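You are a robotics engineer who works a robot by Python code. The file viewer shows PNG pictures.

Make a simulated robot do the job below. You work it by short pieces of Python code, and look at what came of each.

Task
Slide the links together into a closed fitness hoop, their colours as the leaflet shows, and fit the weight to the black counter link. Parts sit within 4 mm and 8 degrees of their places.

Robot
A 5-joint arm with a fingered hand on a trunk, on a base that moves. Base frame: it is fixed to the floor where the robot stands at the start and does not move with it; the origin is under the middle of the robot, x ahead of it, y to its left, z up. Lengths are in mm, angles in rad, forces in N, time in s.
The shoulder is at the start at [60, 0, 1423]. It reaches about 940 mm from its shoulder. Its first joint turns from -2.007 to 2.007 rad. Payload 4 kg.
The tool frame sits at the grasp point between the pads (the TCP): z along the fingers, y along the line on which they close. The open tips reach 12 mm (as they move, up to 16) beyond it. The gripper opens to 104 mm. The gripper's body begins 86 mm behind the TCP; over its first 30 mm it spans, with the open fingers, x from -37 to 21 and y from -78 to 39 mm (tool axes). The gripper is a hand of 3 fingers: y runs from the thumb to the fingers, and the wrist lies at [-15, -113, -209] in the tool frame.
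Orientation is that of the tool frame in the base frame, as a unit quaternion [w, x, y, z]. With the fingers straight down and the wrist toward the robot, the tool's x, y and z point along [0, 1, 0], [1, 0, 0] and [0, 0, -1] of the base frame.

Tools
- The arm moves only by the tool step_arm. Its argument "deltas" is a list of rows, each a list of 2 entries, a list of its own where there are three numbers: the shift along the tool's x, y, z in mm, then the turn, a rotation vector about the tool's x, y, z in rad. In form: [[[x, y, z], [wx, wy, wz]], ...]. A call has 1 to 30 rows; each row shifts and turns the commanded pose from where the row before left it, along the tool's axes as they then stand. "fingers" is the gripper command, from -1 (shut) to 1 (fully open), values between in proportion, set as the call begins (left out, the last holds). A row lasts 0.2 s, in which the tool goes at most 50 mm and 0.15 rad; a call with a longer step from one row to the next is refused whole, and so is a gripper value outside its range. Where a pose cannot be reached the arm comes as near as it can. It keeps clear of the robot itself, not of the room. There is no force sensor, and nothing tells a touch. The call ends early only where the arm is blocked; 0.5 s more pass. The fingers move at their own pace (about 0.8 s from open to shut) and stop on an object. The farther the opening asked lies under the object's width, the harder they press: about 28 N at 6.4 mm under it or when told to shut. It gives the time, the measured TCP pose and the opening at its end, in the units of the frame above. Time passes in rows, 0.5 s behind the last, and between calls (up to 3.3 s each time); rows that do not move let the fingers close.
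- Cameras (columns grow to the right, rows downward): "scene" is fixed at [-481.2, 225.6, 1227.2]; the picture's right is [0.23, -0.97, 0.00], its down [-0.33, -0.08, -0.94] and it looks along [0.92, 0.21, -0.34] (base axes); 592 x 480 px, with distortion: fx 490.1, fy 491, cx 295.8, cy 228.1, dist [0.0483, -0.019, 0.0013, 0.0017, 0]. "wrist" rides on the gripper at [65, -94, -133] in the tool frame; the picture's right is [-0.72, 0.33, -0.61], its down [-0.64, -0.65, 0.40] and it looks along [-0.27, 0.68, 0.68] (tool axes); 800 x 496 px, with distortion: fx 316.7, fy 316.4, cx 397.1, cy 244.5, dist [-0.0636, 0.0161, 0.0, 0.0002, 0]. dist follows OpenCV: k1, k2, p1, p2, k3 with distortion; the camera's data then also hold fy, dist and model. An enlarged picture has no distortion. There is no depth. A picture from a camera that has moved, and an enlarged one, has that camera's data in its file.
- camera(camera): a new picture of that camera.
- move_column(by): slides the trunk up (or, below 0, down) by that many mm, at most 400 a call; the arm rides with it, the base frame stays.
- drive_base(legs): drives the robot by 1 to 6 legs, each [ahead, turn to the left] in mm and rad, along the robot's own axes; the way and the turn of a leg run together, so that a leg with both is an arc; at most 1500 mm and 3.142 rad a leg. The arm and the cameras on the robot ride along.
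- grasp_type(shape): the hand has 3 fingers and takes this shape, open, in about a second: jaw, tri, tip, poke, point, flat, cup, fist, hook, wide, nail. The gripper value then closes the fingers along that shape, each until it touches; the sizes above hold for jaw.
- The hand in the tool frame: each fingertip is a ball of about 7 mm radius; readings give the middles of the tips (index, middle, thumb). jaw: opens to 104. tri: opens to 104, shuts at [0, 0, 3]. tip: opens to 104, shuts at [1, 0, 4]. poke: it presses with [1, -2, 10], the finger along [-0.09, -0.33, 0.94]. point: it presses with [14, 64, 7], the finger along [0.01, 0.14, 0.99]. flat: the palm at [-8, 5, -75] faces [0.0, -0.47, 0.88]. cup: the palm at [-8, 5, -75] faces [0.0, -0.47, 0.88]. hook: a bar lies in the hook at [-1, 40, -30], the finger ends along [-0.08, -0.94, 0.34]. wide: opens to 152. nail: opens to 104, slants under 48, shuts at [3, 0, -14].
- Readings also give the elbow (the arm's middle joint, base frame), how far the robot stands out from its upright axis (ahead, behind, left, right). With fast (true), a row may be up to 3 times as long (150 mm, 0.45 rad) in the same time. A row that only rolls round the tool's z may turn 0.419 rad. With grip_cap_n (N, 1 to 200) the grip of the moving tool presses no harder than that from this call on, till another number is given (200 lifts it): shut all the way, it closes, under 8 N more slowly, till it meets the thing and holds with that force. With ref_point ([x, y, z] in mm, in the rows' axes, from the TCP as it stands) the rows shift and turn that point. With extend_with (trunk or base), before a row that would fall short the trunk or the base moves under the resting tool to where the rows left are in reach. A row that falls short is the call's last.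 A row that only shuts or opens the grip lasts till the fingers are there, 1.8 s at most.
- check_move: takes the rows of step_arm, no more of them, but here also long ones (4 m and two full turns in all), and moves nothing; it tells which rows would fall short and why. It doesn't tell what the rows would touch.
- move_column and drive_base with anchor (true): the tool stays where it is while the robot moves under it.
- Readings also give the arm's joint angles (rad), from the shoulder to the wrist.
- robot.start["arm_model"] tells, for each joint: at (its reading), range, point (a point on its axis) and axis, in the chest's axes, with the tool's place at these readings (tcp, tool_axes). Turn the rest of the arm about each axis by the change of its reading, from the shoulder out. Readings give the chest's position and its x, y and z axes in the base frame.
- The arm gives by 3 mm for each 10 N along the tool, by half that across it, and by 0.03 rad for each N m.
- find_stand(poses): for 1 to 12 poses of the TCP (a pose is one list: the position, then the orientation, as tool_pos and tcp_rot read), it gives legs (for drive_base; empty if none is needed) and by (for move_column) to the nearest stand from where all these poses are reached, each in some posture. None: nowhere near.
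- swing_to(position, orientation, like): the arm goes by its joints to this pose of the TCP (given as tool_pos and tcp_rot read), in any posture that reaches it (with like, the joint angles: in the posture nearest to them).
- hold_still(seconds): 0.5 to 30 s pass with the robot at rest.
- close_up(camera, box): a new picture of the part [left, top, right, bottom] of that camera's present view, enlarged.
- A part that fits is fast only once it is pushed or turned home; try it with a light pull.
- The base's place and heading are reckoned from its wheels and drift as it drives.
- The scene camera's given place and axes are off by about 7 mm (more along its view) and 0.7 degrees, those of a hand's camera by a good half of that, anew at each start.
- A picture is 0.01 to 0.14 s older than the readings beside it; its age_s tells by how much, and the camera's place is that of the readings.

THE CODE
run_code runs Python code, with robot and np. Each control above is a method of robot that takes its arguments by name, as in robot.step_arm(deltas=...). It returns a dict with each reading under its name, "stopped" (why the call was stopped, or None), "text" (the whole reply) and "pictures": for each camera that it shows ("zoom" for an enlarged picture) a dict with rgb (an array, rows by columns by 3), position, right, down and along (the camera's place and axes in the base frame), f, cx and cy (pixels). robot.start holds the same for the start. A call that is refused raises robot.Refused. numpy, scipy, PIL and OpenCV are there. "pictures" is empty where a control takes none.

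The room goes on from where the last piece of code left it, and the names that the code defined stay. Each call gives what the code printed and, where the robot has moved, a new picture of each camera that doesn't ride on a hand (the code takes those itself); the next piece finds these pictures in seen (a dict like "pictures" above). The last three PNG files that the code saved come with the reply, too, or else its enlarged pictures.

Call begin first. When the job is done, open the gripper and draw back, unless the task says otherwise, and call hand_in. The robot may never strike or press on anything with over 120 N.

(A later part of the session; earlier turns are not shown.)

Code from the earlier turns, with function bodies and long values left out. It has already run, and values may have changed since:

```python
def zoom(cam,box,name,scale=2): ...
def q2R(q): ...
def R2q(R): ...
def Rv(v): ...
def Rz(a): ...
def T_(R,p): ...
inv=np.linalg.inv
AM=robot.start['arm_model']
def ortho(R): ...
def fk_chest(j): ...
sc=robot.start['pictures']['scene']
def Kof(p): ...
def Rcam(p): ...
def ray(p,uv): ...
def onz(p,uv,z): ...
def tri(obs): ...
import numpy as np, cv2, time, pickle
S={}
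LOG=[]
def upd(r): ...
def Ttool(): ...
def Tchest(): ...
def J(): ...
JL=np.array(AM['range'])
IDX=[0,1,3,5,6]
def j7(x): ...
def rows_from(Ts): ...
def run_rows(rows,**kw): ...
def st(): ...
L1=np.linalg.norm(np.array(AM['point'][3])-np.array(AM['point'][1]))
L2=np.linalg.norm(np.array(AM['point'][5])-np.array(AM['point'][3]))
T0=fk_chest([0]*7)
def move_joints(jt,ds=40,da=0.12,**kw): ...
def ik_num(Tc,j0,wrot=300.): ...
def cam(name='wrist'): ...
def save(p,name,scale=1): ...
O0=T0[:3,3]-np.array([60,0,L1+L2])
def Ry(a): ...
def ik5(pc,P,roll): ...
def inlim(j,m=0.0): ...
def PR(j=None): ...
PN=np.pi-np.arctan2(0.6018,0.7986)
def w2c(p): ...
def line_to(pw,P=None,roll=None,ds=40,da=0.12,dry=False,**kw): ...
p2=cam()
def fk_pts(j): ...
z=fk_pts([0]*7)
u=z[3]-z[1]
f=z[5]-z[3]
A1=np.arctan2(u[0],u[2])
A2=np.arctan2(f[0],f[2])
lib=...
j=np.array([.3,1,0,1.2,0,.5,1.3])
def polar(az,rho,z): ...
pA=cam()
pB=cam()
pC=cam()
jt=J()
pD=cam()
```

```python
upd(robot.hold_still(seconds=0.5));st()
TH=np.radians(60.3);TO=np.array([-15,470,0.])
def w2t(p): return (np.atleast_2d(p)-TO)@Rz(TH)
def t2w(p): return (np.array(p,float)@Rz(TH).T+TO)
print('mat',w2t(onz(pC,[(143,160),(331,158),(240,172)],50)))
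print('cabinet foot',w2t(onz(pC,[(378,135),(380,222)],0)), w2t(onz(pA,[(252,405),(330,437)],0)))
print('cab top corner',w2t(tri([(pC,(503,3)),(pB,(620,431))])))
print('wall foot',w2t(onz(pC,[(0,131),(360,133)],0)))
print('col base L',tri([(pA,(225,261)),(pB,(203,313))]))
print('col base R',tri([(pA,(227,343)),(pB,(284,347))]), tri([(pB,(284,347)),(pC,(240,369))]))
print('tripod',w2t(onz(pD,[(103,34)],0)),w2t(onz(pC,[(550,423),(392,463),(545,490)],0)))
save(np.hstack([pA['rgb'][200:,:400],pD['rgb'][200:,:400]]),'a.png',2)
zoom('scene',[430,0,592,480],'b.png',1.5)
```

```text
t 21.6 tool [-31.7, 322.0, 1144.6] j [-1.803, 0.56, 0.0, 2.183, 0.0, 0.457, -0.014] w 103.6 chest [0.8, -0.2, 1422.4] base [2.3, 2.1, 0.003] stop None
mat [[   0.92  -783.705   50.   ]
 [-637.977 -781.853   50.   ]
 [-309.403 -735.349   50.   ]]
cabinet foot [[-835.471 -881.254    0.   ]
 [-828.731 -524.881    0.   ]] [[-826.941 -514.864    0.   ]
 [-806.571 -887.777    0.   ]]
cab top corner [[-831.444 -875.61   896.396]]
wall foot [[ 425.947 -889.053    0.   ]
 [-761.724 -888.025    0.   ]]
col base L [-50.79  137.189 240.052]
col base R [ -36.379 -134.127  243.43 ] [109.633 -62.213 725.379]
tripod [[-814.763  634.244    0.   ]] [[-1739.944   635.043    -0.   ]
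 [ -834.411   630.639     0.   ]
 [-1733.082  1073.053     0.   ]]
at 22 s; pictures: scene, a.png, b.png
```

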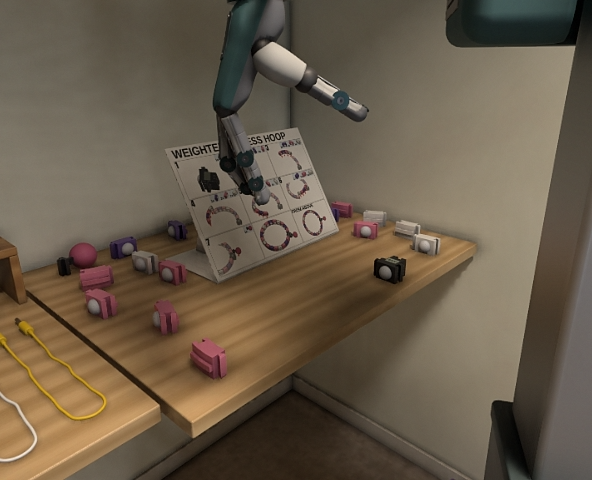

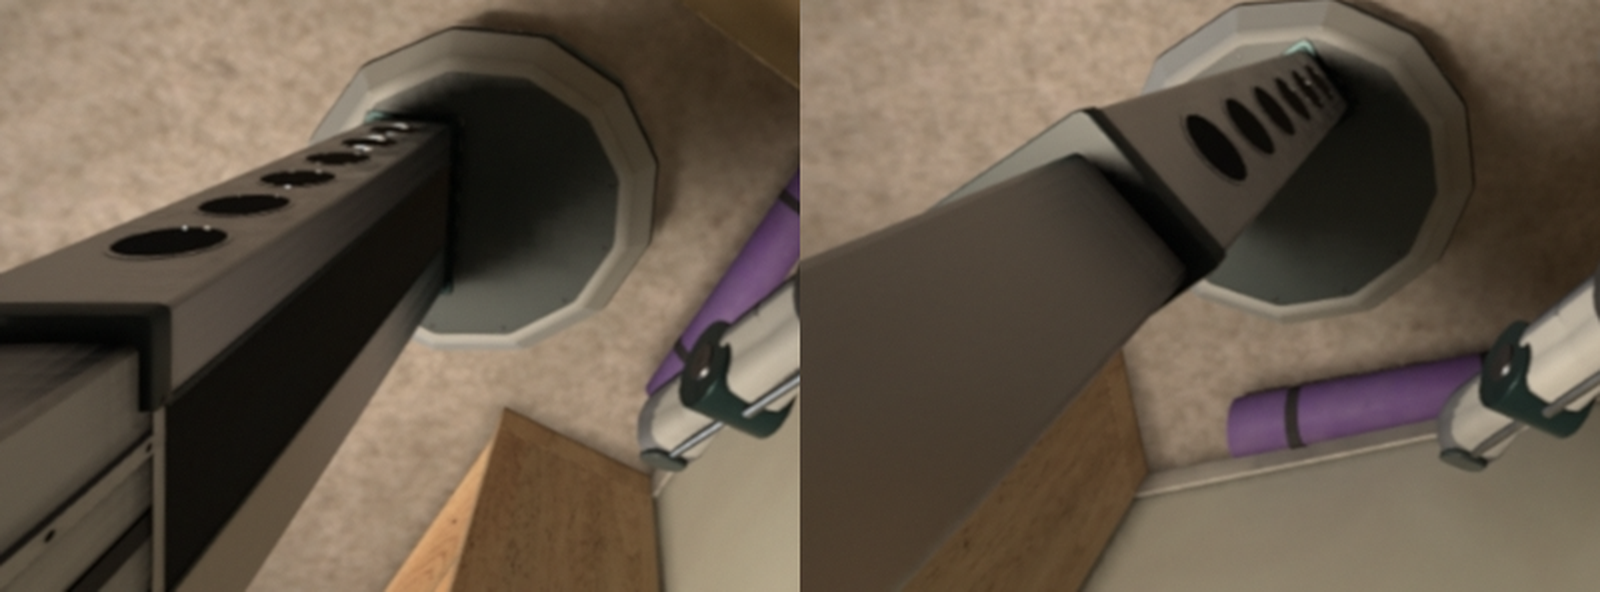

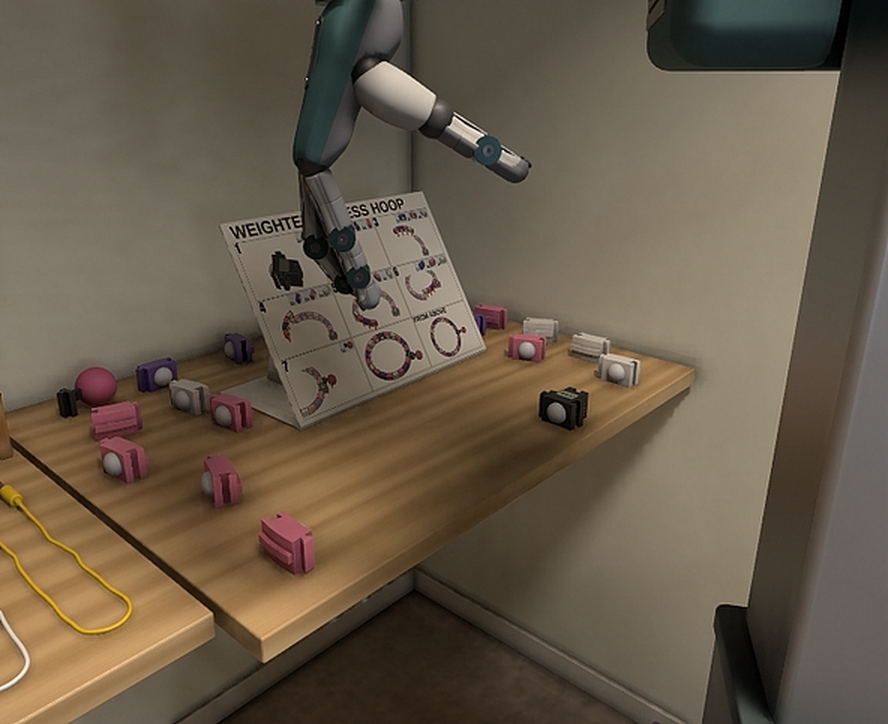

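```python
for l in LOG[-6:]: print(l['joint angles'],l['stopped'])
print(LOG[-2]['text'])
pz=zoom('scene',[140,290,250,385],'x.png')
def u2(uv): return (np.array(uv,float)+0.5)/2-0.5
ZT=779
b=onz(pz,u2([(782,908)]),ZT)[0];print('bottom',b)
d=ray(pz,u2([(769,686)]))[0];o=pz['position']
t=np.dot(b[:2]-o[:2],d[:2])/np.dot(d[:2],d[:2]);top=o+t*d;print('top',top)
pts=onz(pz,u2([(560,538),(612,518),(619,547),(702,519),(664,499),(716,483),(897,608),(769,686)]),top[2])
print(pts)
D=lambda a,b:np.linalg.norm(pts[a]-pts[b])
print('outer chord',D(0,7),'inner chord',D(5,6),'thick',D(0,5),D(6,7),'mouth',D(1,4),'groove bottom',D(2,3),'depth',np.linalg.norm((pts[1]+pts[4]-pts[2]-pts[3])/2))
print('Rout',D(0,7)/2/np.sin(np.radians(9)),'Rin',D(5,6)/2/np.sin(np.radians(9)))
zoom('scene',[185,332,235,384],'a.png',2)
```

```text
[-1.002, 0.323, 0.0, 2.114, 0.0, 0.058, 0.003] None
[-0.949, 0.553, 0.0, 2.196, 0.0, 0.442, -0.01] None
[0.201, 0.557, 0.0, 2.192, 0.0, 0.45, -0.01] None
[1.304, 0.562, 0.0, 2.192, 0.0, 0.445, -0.016] None
[-1.805, 0.56, 0.0, 2.183, 0.0, 0.457, -0.014] None
[-1.803, 0.56, 0.0, 2.183, 0.0, 0.457, -0.014] None
time_s: 21.1
tool_pos: [-31.5, 322.1, 1144.6]
tcp_rot: [0.042, -0.116, 0.931, -0.343]
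grip_width: 103.6
shape: jaw
fingertips: [[6.7, 57.4, 3.2], [-11.1, 58.8, 3.6], [-0.1, -58.7, 2.1]]
joint angles: [-1.805, 0.56, 0.0, 2.183, 0.0, 0.457, -0.014]
elbow: [12.0, 204.3, 1692.1]
out of reach, approached as far as the arm can: row 27 (row 27: the arm would meet the robot's body; short by 35.0 mm and 0.105 rad)
joints allow a turn about the tool's z of: [0.0, 0.0]
trunk travel left (down, up): [-936.0, 54.0]
robot x, y, heading: [2.3, 2.1, 0.003]
stands out: [286.0, 286.0, 427.0, 326.0]
chest position: [1.4, 0.3, 1422.9]
chest axes: [[1.0, -0.0001, -0.0005], [0.0001, 1.0, -0.0004], [0.0005, 0.0004, 1.0]]
bottom [ 76.572 478.512 779.   ]
top [ 76.681 478.271 816.132]
[[104.719 522.552 816.132]
 [111.425 517.284 816.132]
 [104.477 513.11  816.132]
 [114.203 504.174 816.132]
 [117.969 511.834 816.132]
 [123.825 505.989 816.132]
 [ 98.895 467.682 816.132]
 [ 76.681 478.271 816.132]]
outer chord 52.41127323617764 inner chord 45.705019671807534 thick 25.28629313742866 24.60841078359871 mouth 8.515959377794175 groove bottom 13.208137989176102 depth 7.98123257436347
Rout 167.51830622075138 Rin 146.08360011987574
at 22 s; pictures: x.png, a.png
```

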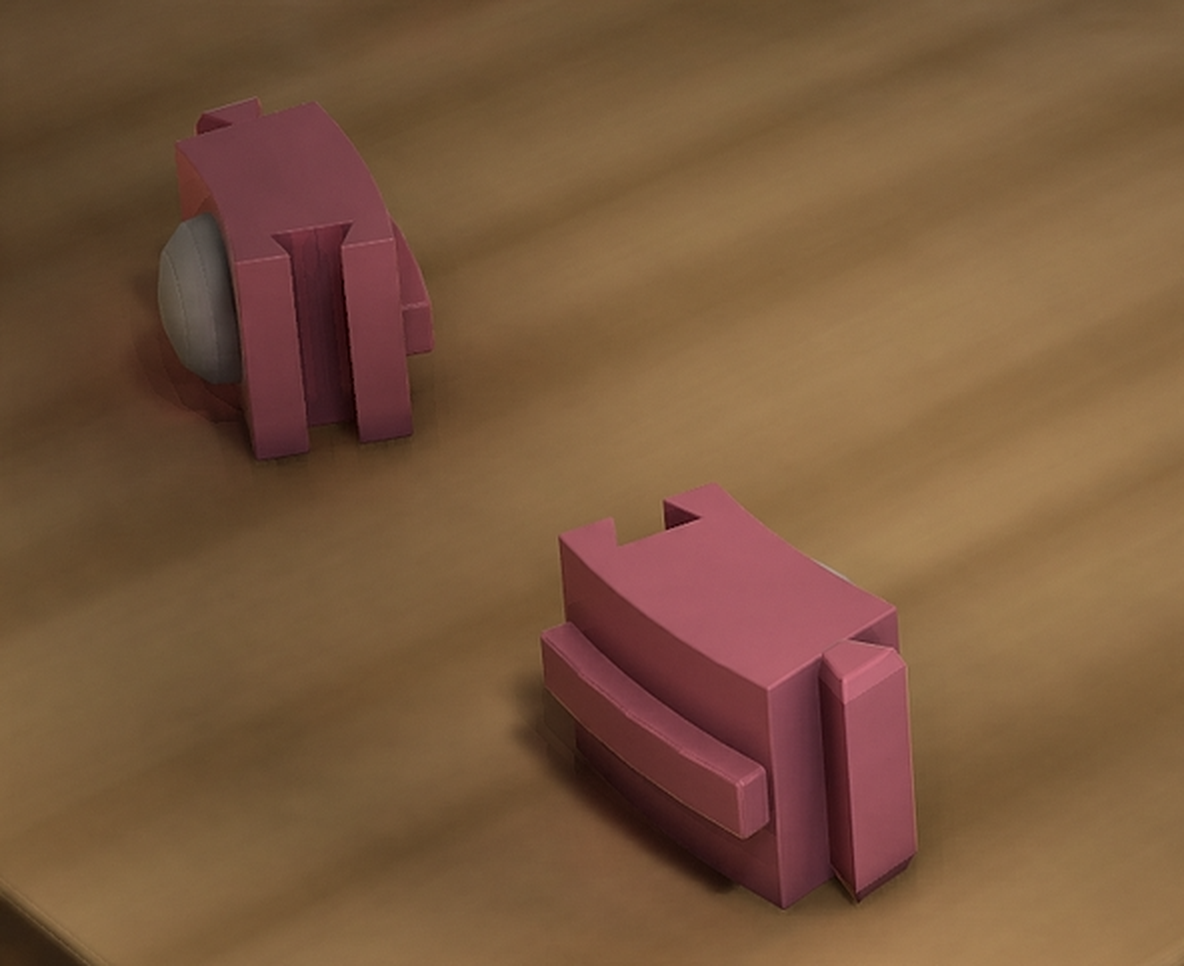

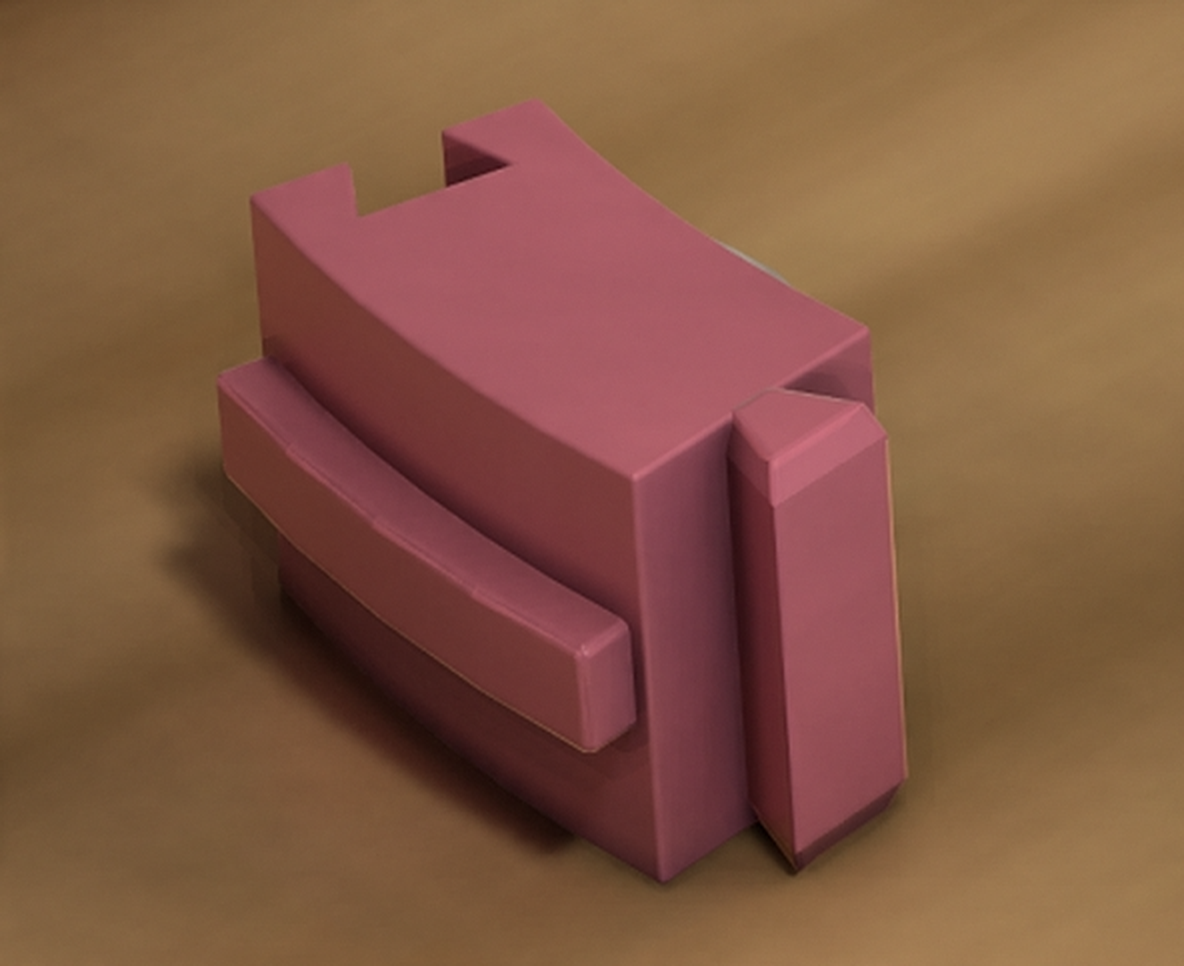

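```python
def base_t():
    x,y,h=S['robot x, y, heading'];p=w2t([x,y,0])[0];return np.array([p[0],p[1],h-TH])
jt=J();jt[0]=-0.5;move_joints(jt)
line_to(polar(0.5,330,1250),PN+0.4,0);st()
r=upd(robot.drive_base(legs=[[0,0.55]]));st()
jt=J();jt[0]=0;move_joints(jt)
r=upd(robot.drive_base(legs=[[0,float(TH-S['robot x, y, heading'][2])],[180,0]]));print(r['text']);print(base_t())
p3=cam();save(p3,'a.png',1.5)
```

```text
t 26.0 tool [348.7, 162.0, 1253.1] j [-0.461, 0.098, 0.0, 2.421, 0.0, 0.379, 0.003] w 103.6 chest [1.5, 0.8, 1422.4] base [2.3, 2.1, 0.003] stop None
t 28.1 tool [207.4, 322.9, 1252.5] j [-0.459, 0.098, 0.0, 2.423, 0.0, 0.377, 0.003] w 103.6 chest [1.0, 0.5, 1422.4] base [-1.1, -0.9, 0.567] stop None
time_s: 33.2
tool_pos: [269.0, 504.5, 1254.6]
tcp_rot: [-0.049, 0.249, 0.948, -0.191]
grip_width: 103.6
shape: jaw
fingertips: [[6.7, 57.4, 3.2], [-11.1, 58.8, 3.6], [-0.1, -58.7, 2.1]]
joint angles: [0.0, 0.101, 0.0, 2.417, 0.0, 0.377, -0.002]
elbow: [155.5, 271.7, 1758.3]
trunk travel left (down, up): [-936.0, 54.0]
robot x, y, heading: [88.9, 158.6, 1.059]
stands out: [476.0, 286.0, 326.0, 326.0]
chest position: [86.9, 156.8, 1422.8]
chest axes: [[0.4938, 0.8696, 0.0015], [-0.8696, 0.4938, -0.0001], [-0.0008, -0.0012, 1.0]]
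[-219.014 -244.537    0.007]
at 33 s; pictures: scene, a.png
```

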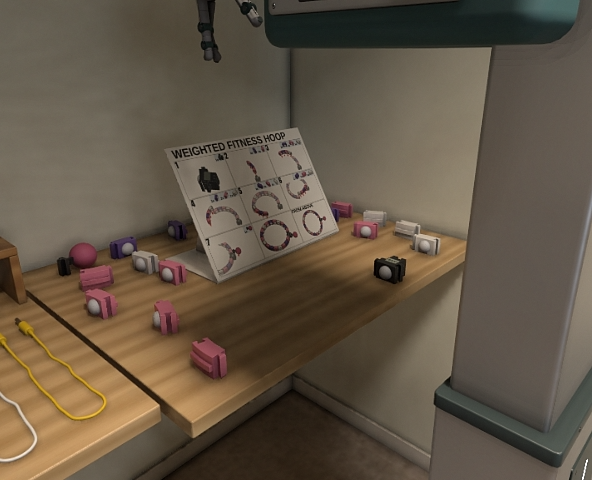

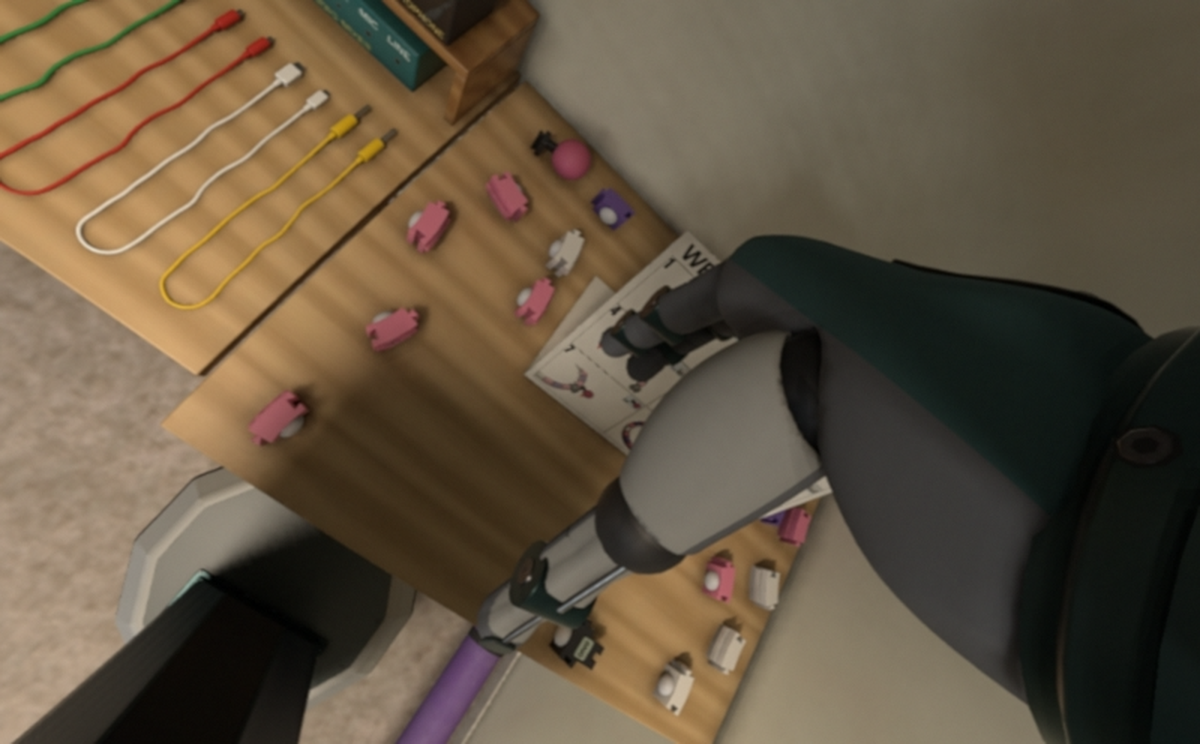

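```python
def proj(p,X):
    X=np.atleast_2d(X);c=(X-np.array(p['position']))@Rcam(p)
    x=c[:,0]/c[:,2];y=c[:,1]/c[:,2]
    if 'dist' in p:
        k1,k2,p1,p2,k3=p['dist'];r2=x*x+y*y;g=1+k1*r2+k2*r2*r2+k3*r2**3
        x,y=x*g+2*p1*x*y+p2*(r2+2*x*x),y*g+p1*(r2+2*y*y)+2*p2*x*y
    return np.c_[p['f']*x+p['cx'],p.get('fy',p['f'])*y+p['cy']]
def ortho_view(p,z,X=(-50,620),Y=(-900,60),s=1.3,grid=True):
    xs=np.arange(X[1],X[0],-1/s);ys=np.arange(Y[1],Y[0],-1/s)
    XX,YY=np.meshgrid(xs,ys,indexing='ij')
    P=t2w(np.c_[XX.ravel(),YY.ravel(),np.full(XX.size,z)])
    uv=proj(p,P).astype(np.float32).reshape(XX.shape+(2,))
    im=cv2.remap(p['rgb'],uv[...,0],uv[...,1],cv2.INTER_CUBIC)
    if grid:
        for x in range(int(np.ceil(X[0]/100))*100,int(X[1])+1,100):
            for y in range(int(np.ceil(Y[0]/100))*100,int(Y[1])+1,100):
                c=(int((Y[1]-y)*s),int((X[1]-x)*s));cv2.drawMarker(im,c,(0,255,255),cv2.MARKER_CROSS,8,1)
                if x==0 or y==0: cv2.putText(im,'%d,%d'%(x,y),(c[0]+3,c[1]-3),0,0.4,(0,255,255),1)
    return im
line_to(t2w([360,-520,1200]),PN+0.75,0);st()
p4=cam();save(p4,'a.png',1.5)
line_to(t2w([120,-500,1200]),PN+0.6,0);st()
p5=cam();save(ortho_view(p5,ZT),'b.png')
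```

```text
t 36.1 tool [617.0, 528.0, 1197.3] j [0.513, 1.072, 0.0, 0.962, 0.0, 1.21, 0.002] w 103.6 chest [89.2, 158.9, 1422.7] base [88.8, 158.5, 1.059] stop None
t 38.7 tool [477.1, 325.7, 1203.1] j [0.784, 0.431, 0.0, 2.128, 0.0, 0.539, -0.003] w 103.6 chest [89.4, 158.8, 1422.7] base [88.8, 158.5, 1.059] stop None
at 39 s; pictures: scene, a.png, b.png
```

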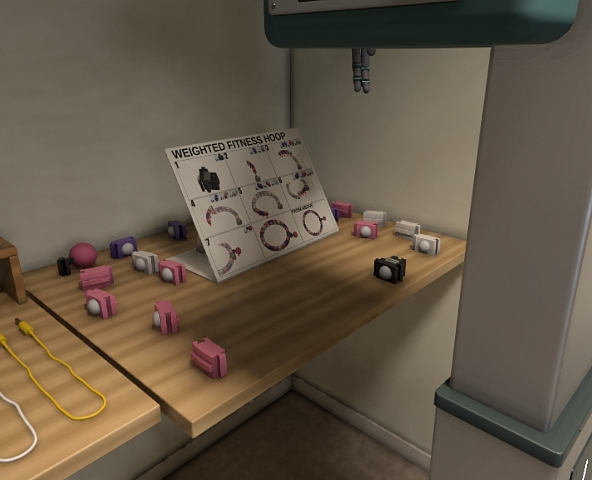

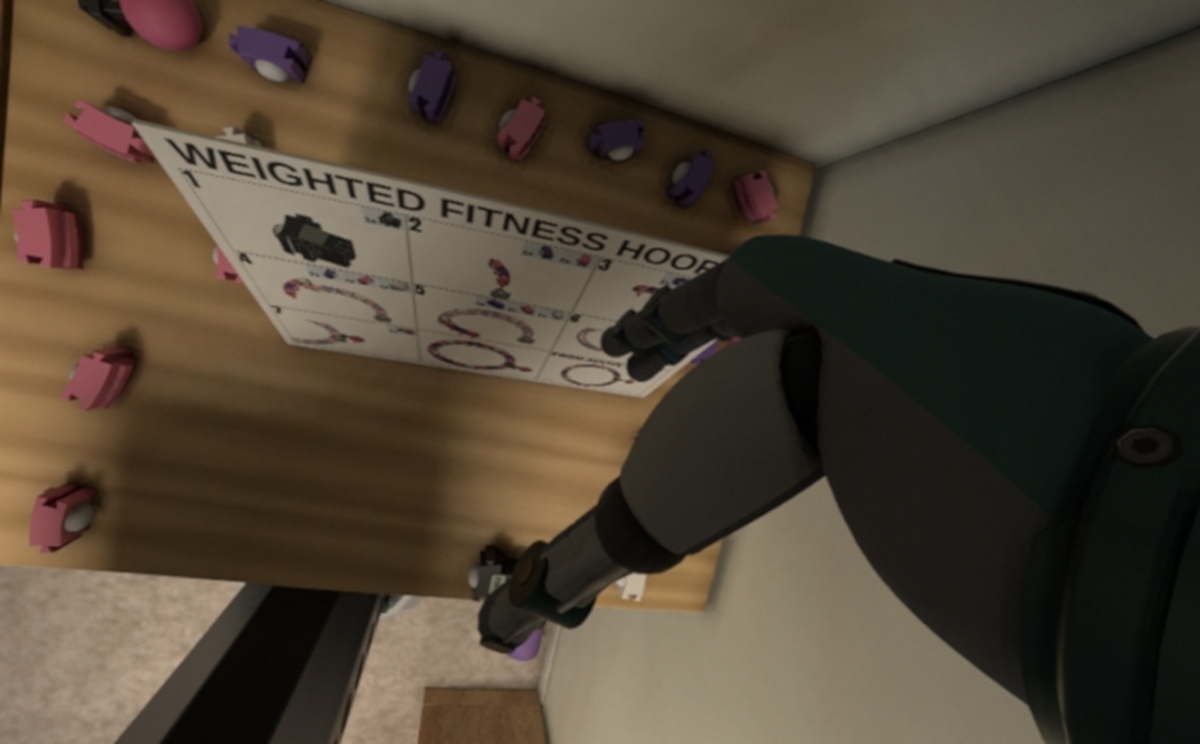

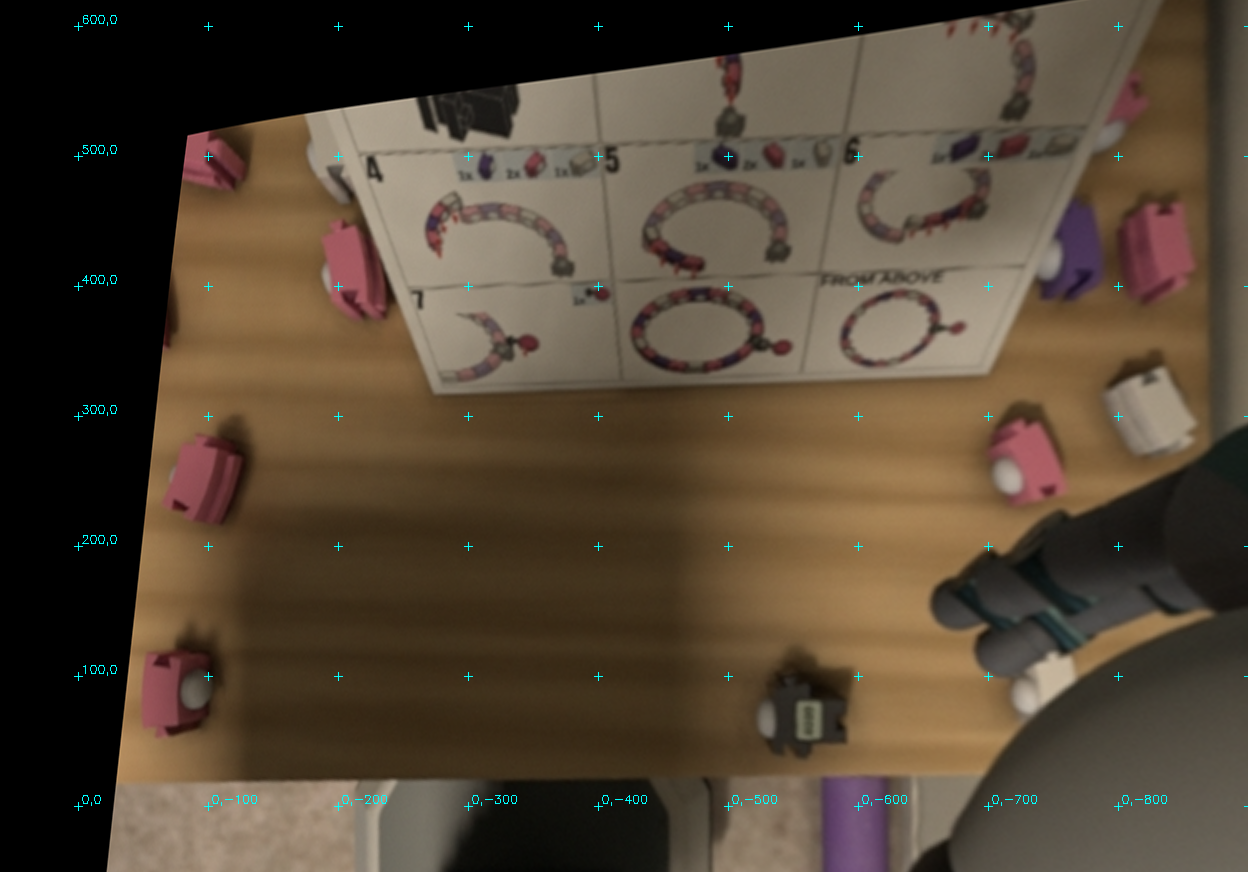

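```python
save(ortho_view(p4,ZT,X=(-20,720),s=1.2),'a.png')
line_to(t2w([130,-200,1080]),PN+0.5,0);st()
p6=cam();save(ortho_view(p6,ZT,X=(-20,720),Y=(-700,200),s=1.2),'b.png')
uv=proj(p6,t2w([[85,-70,ZT+20]]))[0];print(uv)
pz=zoom('wrist',[int(uv[0]-66),int(uv[1]-41),int(uv[0]+67),int(uv[1]+42)],'c.png',1);print({k:v for k,v in pz.items() if k!='rgb'},pz['rgb'].shape)
```

```text
t 41.7 tool [223.2, 484.2, 1074.9] j [-0.099, 0.668, 0.0, 2.426, 0.0, -0.099, 0.003] w 103.6 chest [89.3, 159.2, 1422.7] base [88.8, 158.5, 1.059] stop None
[216.404 230.996]
{'position': array([ 155. ,  492.5, 1236.8]), 'right': array([0.894, 0.237, 0.381]), 'down': array([ 0.272, -0.961, -0.04 ]), 'along': array([ 0.357,  0.14 , -0.924]), 'f': 1791.4, 'cx': 1450.7, 'cy': 332.0, 'age_s': 0.026} (499, 800, 3)
at 42 s; pictures: scene, a.png, b.png, c.png
```

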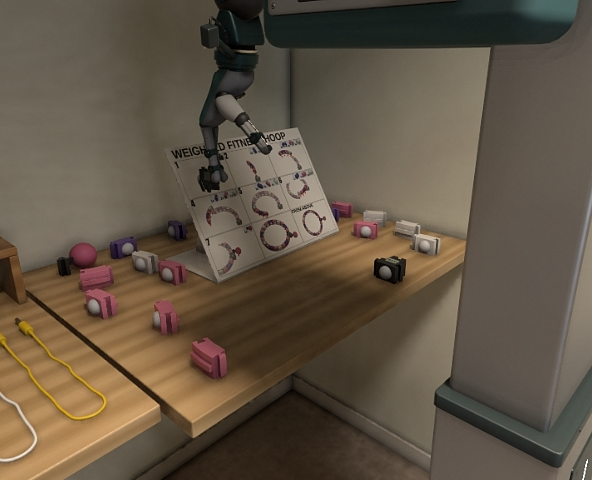

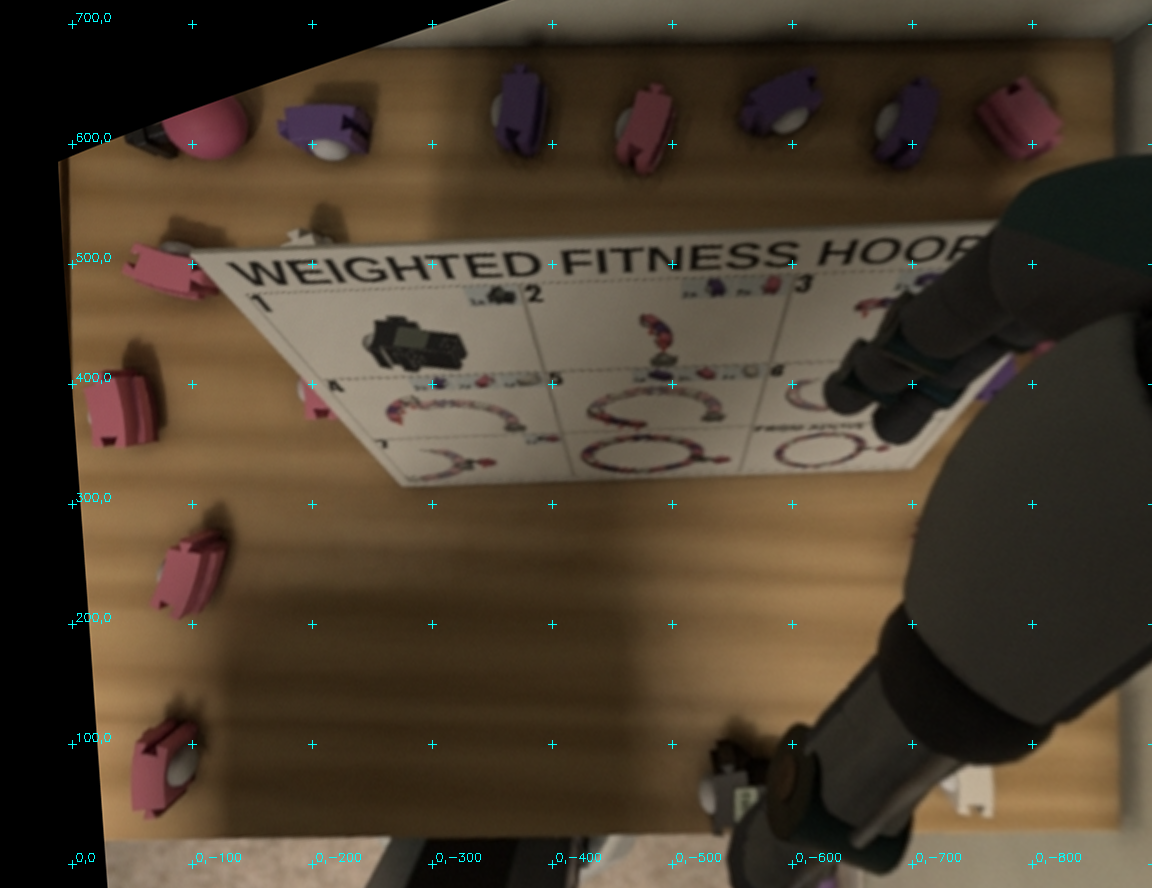

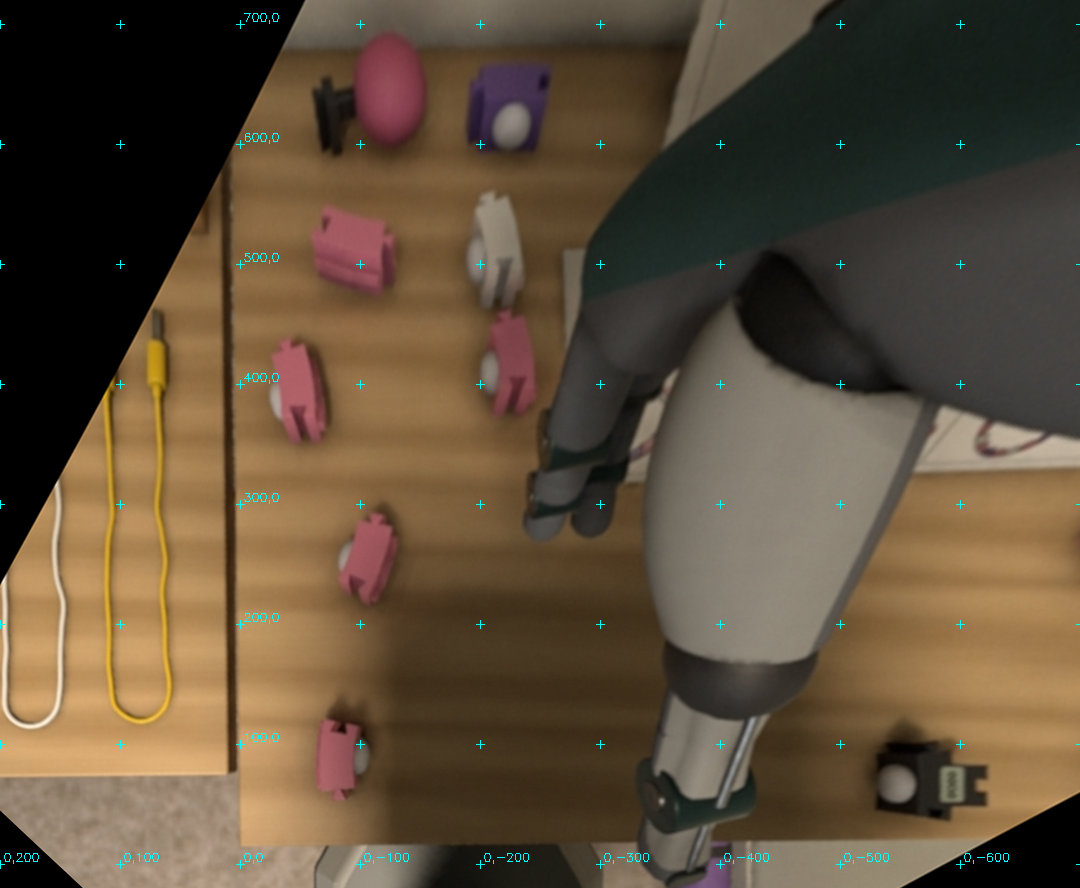

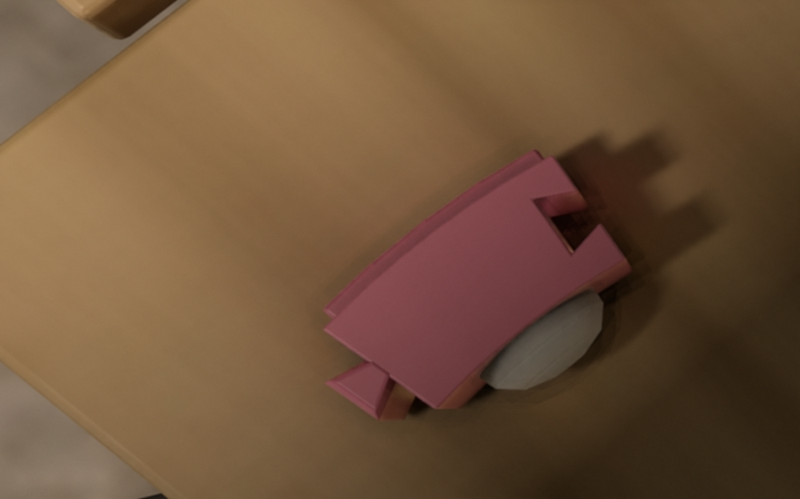

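```python
lib=r'''
def look(Xw,half=45,camname='wrist',pref=None):
    """enlarged picture round a base-frame point"""
    if pref is None:
        pref=nomcam() if camname=='wrist' else sc
    W,Hh=(800,496) if camname=='wrist' else (592,480)
    Xw=np.array(Xw,float);uv=proj(pref,Xw)[0]
    c=(Xw-np.array(pref['position']))@Rcam(pref)
    h=max(pref['f']*half/c[2]*np.linalg.norm(c)/c[2],Hh/12.);w=h*W/Hh
    h=min(h,Hh/2-1);w=min(w,W/2-1)
    if not (0<uv[0]<W and 0<uv[1]<Hh and c[2]>0): raise RuntimeError('not in view %s'%uv)
    u=np.clip(uv[0],w,W-w);v=np.clip(uv[1],h,Hh-h)
    p=robot.close_up(camera=camname,box=[int(round(u-w)),int(round(v-h)),int(round(u+w)),int(round(v+h))])['pictures']['zoom']
    p=dict(p);p['Ttool']=Ttool();p['j']=J();p['Tchest']=Tchest();p['cam']=camname
    return p
def nomcam(T=None):
    T=Ttool() if T is None else T
    C=T@TCAM
    return dict(position=C[:3,3],right=C[:3,0],down=C[:3,1],along=C[:3,2],f=316.7,fy=316.4,cx=397.1,cy=244.5,dist=np.array([-0.0636,0.0161,0,0.0002,0]))
def Tcam(p): return T_(Rcam(p),p['position'])
def tile(ims,cols,w=None):
    ims=[i['rgb'] if isinstance(i,dict) else i for i in ims]
    w=w or ims[0].shape[1];h=int(round(ims[0].shape[0]*w/ims[0].shape[1]))
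    ims=[cv2.resize(i,(w,h),interpolation=cv2.INTER_AREA) for i in ims]
    while len(ims)%cols: ims.append(np.zeros_like(ims[0]))
    return np.vstack([np.hstack(ims[i:i+cols]) for i in range(0,len(ims),cols)])
'''
open('lib3.py','w').write(lib); exec(lib)
TCAM=inv(Ttool())@Tcam(p6);print(TCAM)
A=t2w([88,-82,ZT+20]);B=t2w([245,-100,ZT+20])
CAL=[]
poses=[([88,-110,900],PN,0),([110,-140,900],PN+0.5,0),([100,-130,920],PN+0.3,0.8),([100,-110,920],PN+0.3,-0.8),([60,-100,910],PN+1.0,0),([130,-60,920],PN+0.7,1.8),([130,-40,920],PN+0.7,-1.8),([150,-40,930],PN+1.2,2.8),([240,-120,900],PN,0),([230,-130,920],PN+0.6,0.3)]
for pt,P,ro in poses:
    j=ik5(w2c(t2w(pt)),P,ro);print(pt,j,inlim(j))
```

```text
[[  -0.72    -0.639   -0.271   65.905]
 [   0.325   -0.655    0.682  -95.248]
 [  -0.613    0.403    0.679 -132.349]
 [   0.       0.       0.       1.   ]]
[88, -110, 900] [-0.445  1.468  0.     2.29   0.    -1.262  0.   ] True
[110, -140, 900] [-0.318  1.258  0.     2.119  0.    -0.38   0.   ] True
[100, -130, 920] [-0.289  1.289  0.     2.309  0.    -0.802  0.8  ] True
[100, -110, 920] [-0.53   1.236  0.     2.262  0.    -0.702 -0.8  ] True
[60, -100, 910] [-0.526  1.313  0.     1.826  0.     0.357  0.   ] True
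[130, -60, 920] [-0.477  1.194  0.     2.048  0.    -0.045  1.8  ] True
[130, -40, 920] [-0.722  1.205  0.     1.928  0.     0.063 -1.8  ] True
[150, -40, 930] [-0.59   1.28   0.     1.607  0.     0.809  2.8  ] True
[240, -120, 900] [-0.266  1.339  0.     2.007  0.    -0.85   0.   ] True
[230, -130, 920] [-0.224  1.228  0.     1.762  0.     0.105  0.3  ] True
at 42 s; pictures: none, as the robot has not moved
```

```python
r=robot.camera(camera='wrist');print(r.keys(),r['text'])
t0=time.time()
for pt,P,ro in poses:
    line_to(t2w(pt),P,ro);upd(robot.hold_still(seconds=0.5))
    out=[]
    for nm,X in (('P1',A),('P2',B)):
        try:
            p=look(X,42);p['obj']=nm;p['pose']=len(out);CAL.append(p);out.append(nm)
        except RuntimeError as e: pass
    print(pt,w2t(S['tool_pos'])[0],out,(inv(Ttool())@Tcam(CAL[-1]))[:3,3],time.time()-t0)
save(tile(CAL,4,400),'a.png')
```

```text
dict_keys(['stopped', 'text', 'taken', 'pictures']) taken
[88, -110, 900] [  87.902 -112.531  902.   ] ['P1', 'P2'] [  65.116  -94.931 -132.961] 8.128982543945312
[110, -140, 900] [ 110.468 -139.378  901.1  ] ['P1', 'P2'] [  66.509  -93.899 -132.902] 14.614583730697632
[100, -130, 920] [ 100.54  -129.844  918.8  ] ['P1', 'P2'] [  64.868  -96.101 -132.302] 21.58330273628235
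[100, -110, 920] [ 100.27  -111.003  920.6  ] ['P1', 'P2'] [  65.647  -95.562 -133.012] 30.33827495574951
[60, -100, 910] [ 60.401 -99.436 913.   ] ['P1', 'P2'] [  66.014  -93.989 -131.865] 37.56092929840088
[130, -60, 920] [128.527 -60.233 918.   ] ['P1', 'P2'] [  65.904  -93.909 -131.836] 46.520570278167725
[130, -40, 920] [129.497 -41.145 920.6  ] ['P1', 'P2'] [  64.155  -92.765 -133.3  ] 60.66844034194946
[150, -40, 930] [150.125 -39.97  929.3  ] ['P1', 'P2'] [  63.218  -94.559 -132.706] 77.11435079574585
[240, -120, 900] [ 238.959 -119.62   901.1  ] ['P2'] [  64.031  -95.587 -131.797] 87.10043287277222
[230, -130, 920] [ 229.363 -129.238  920.6  ] ['P1', 'P2'] [  66.343  -94.629 -132.984] 94.08897018432617
at 87 s; pictures: scene, a.png
```

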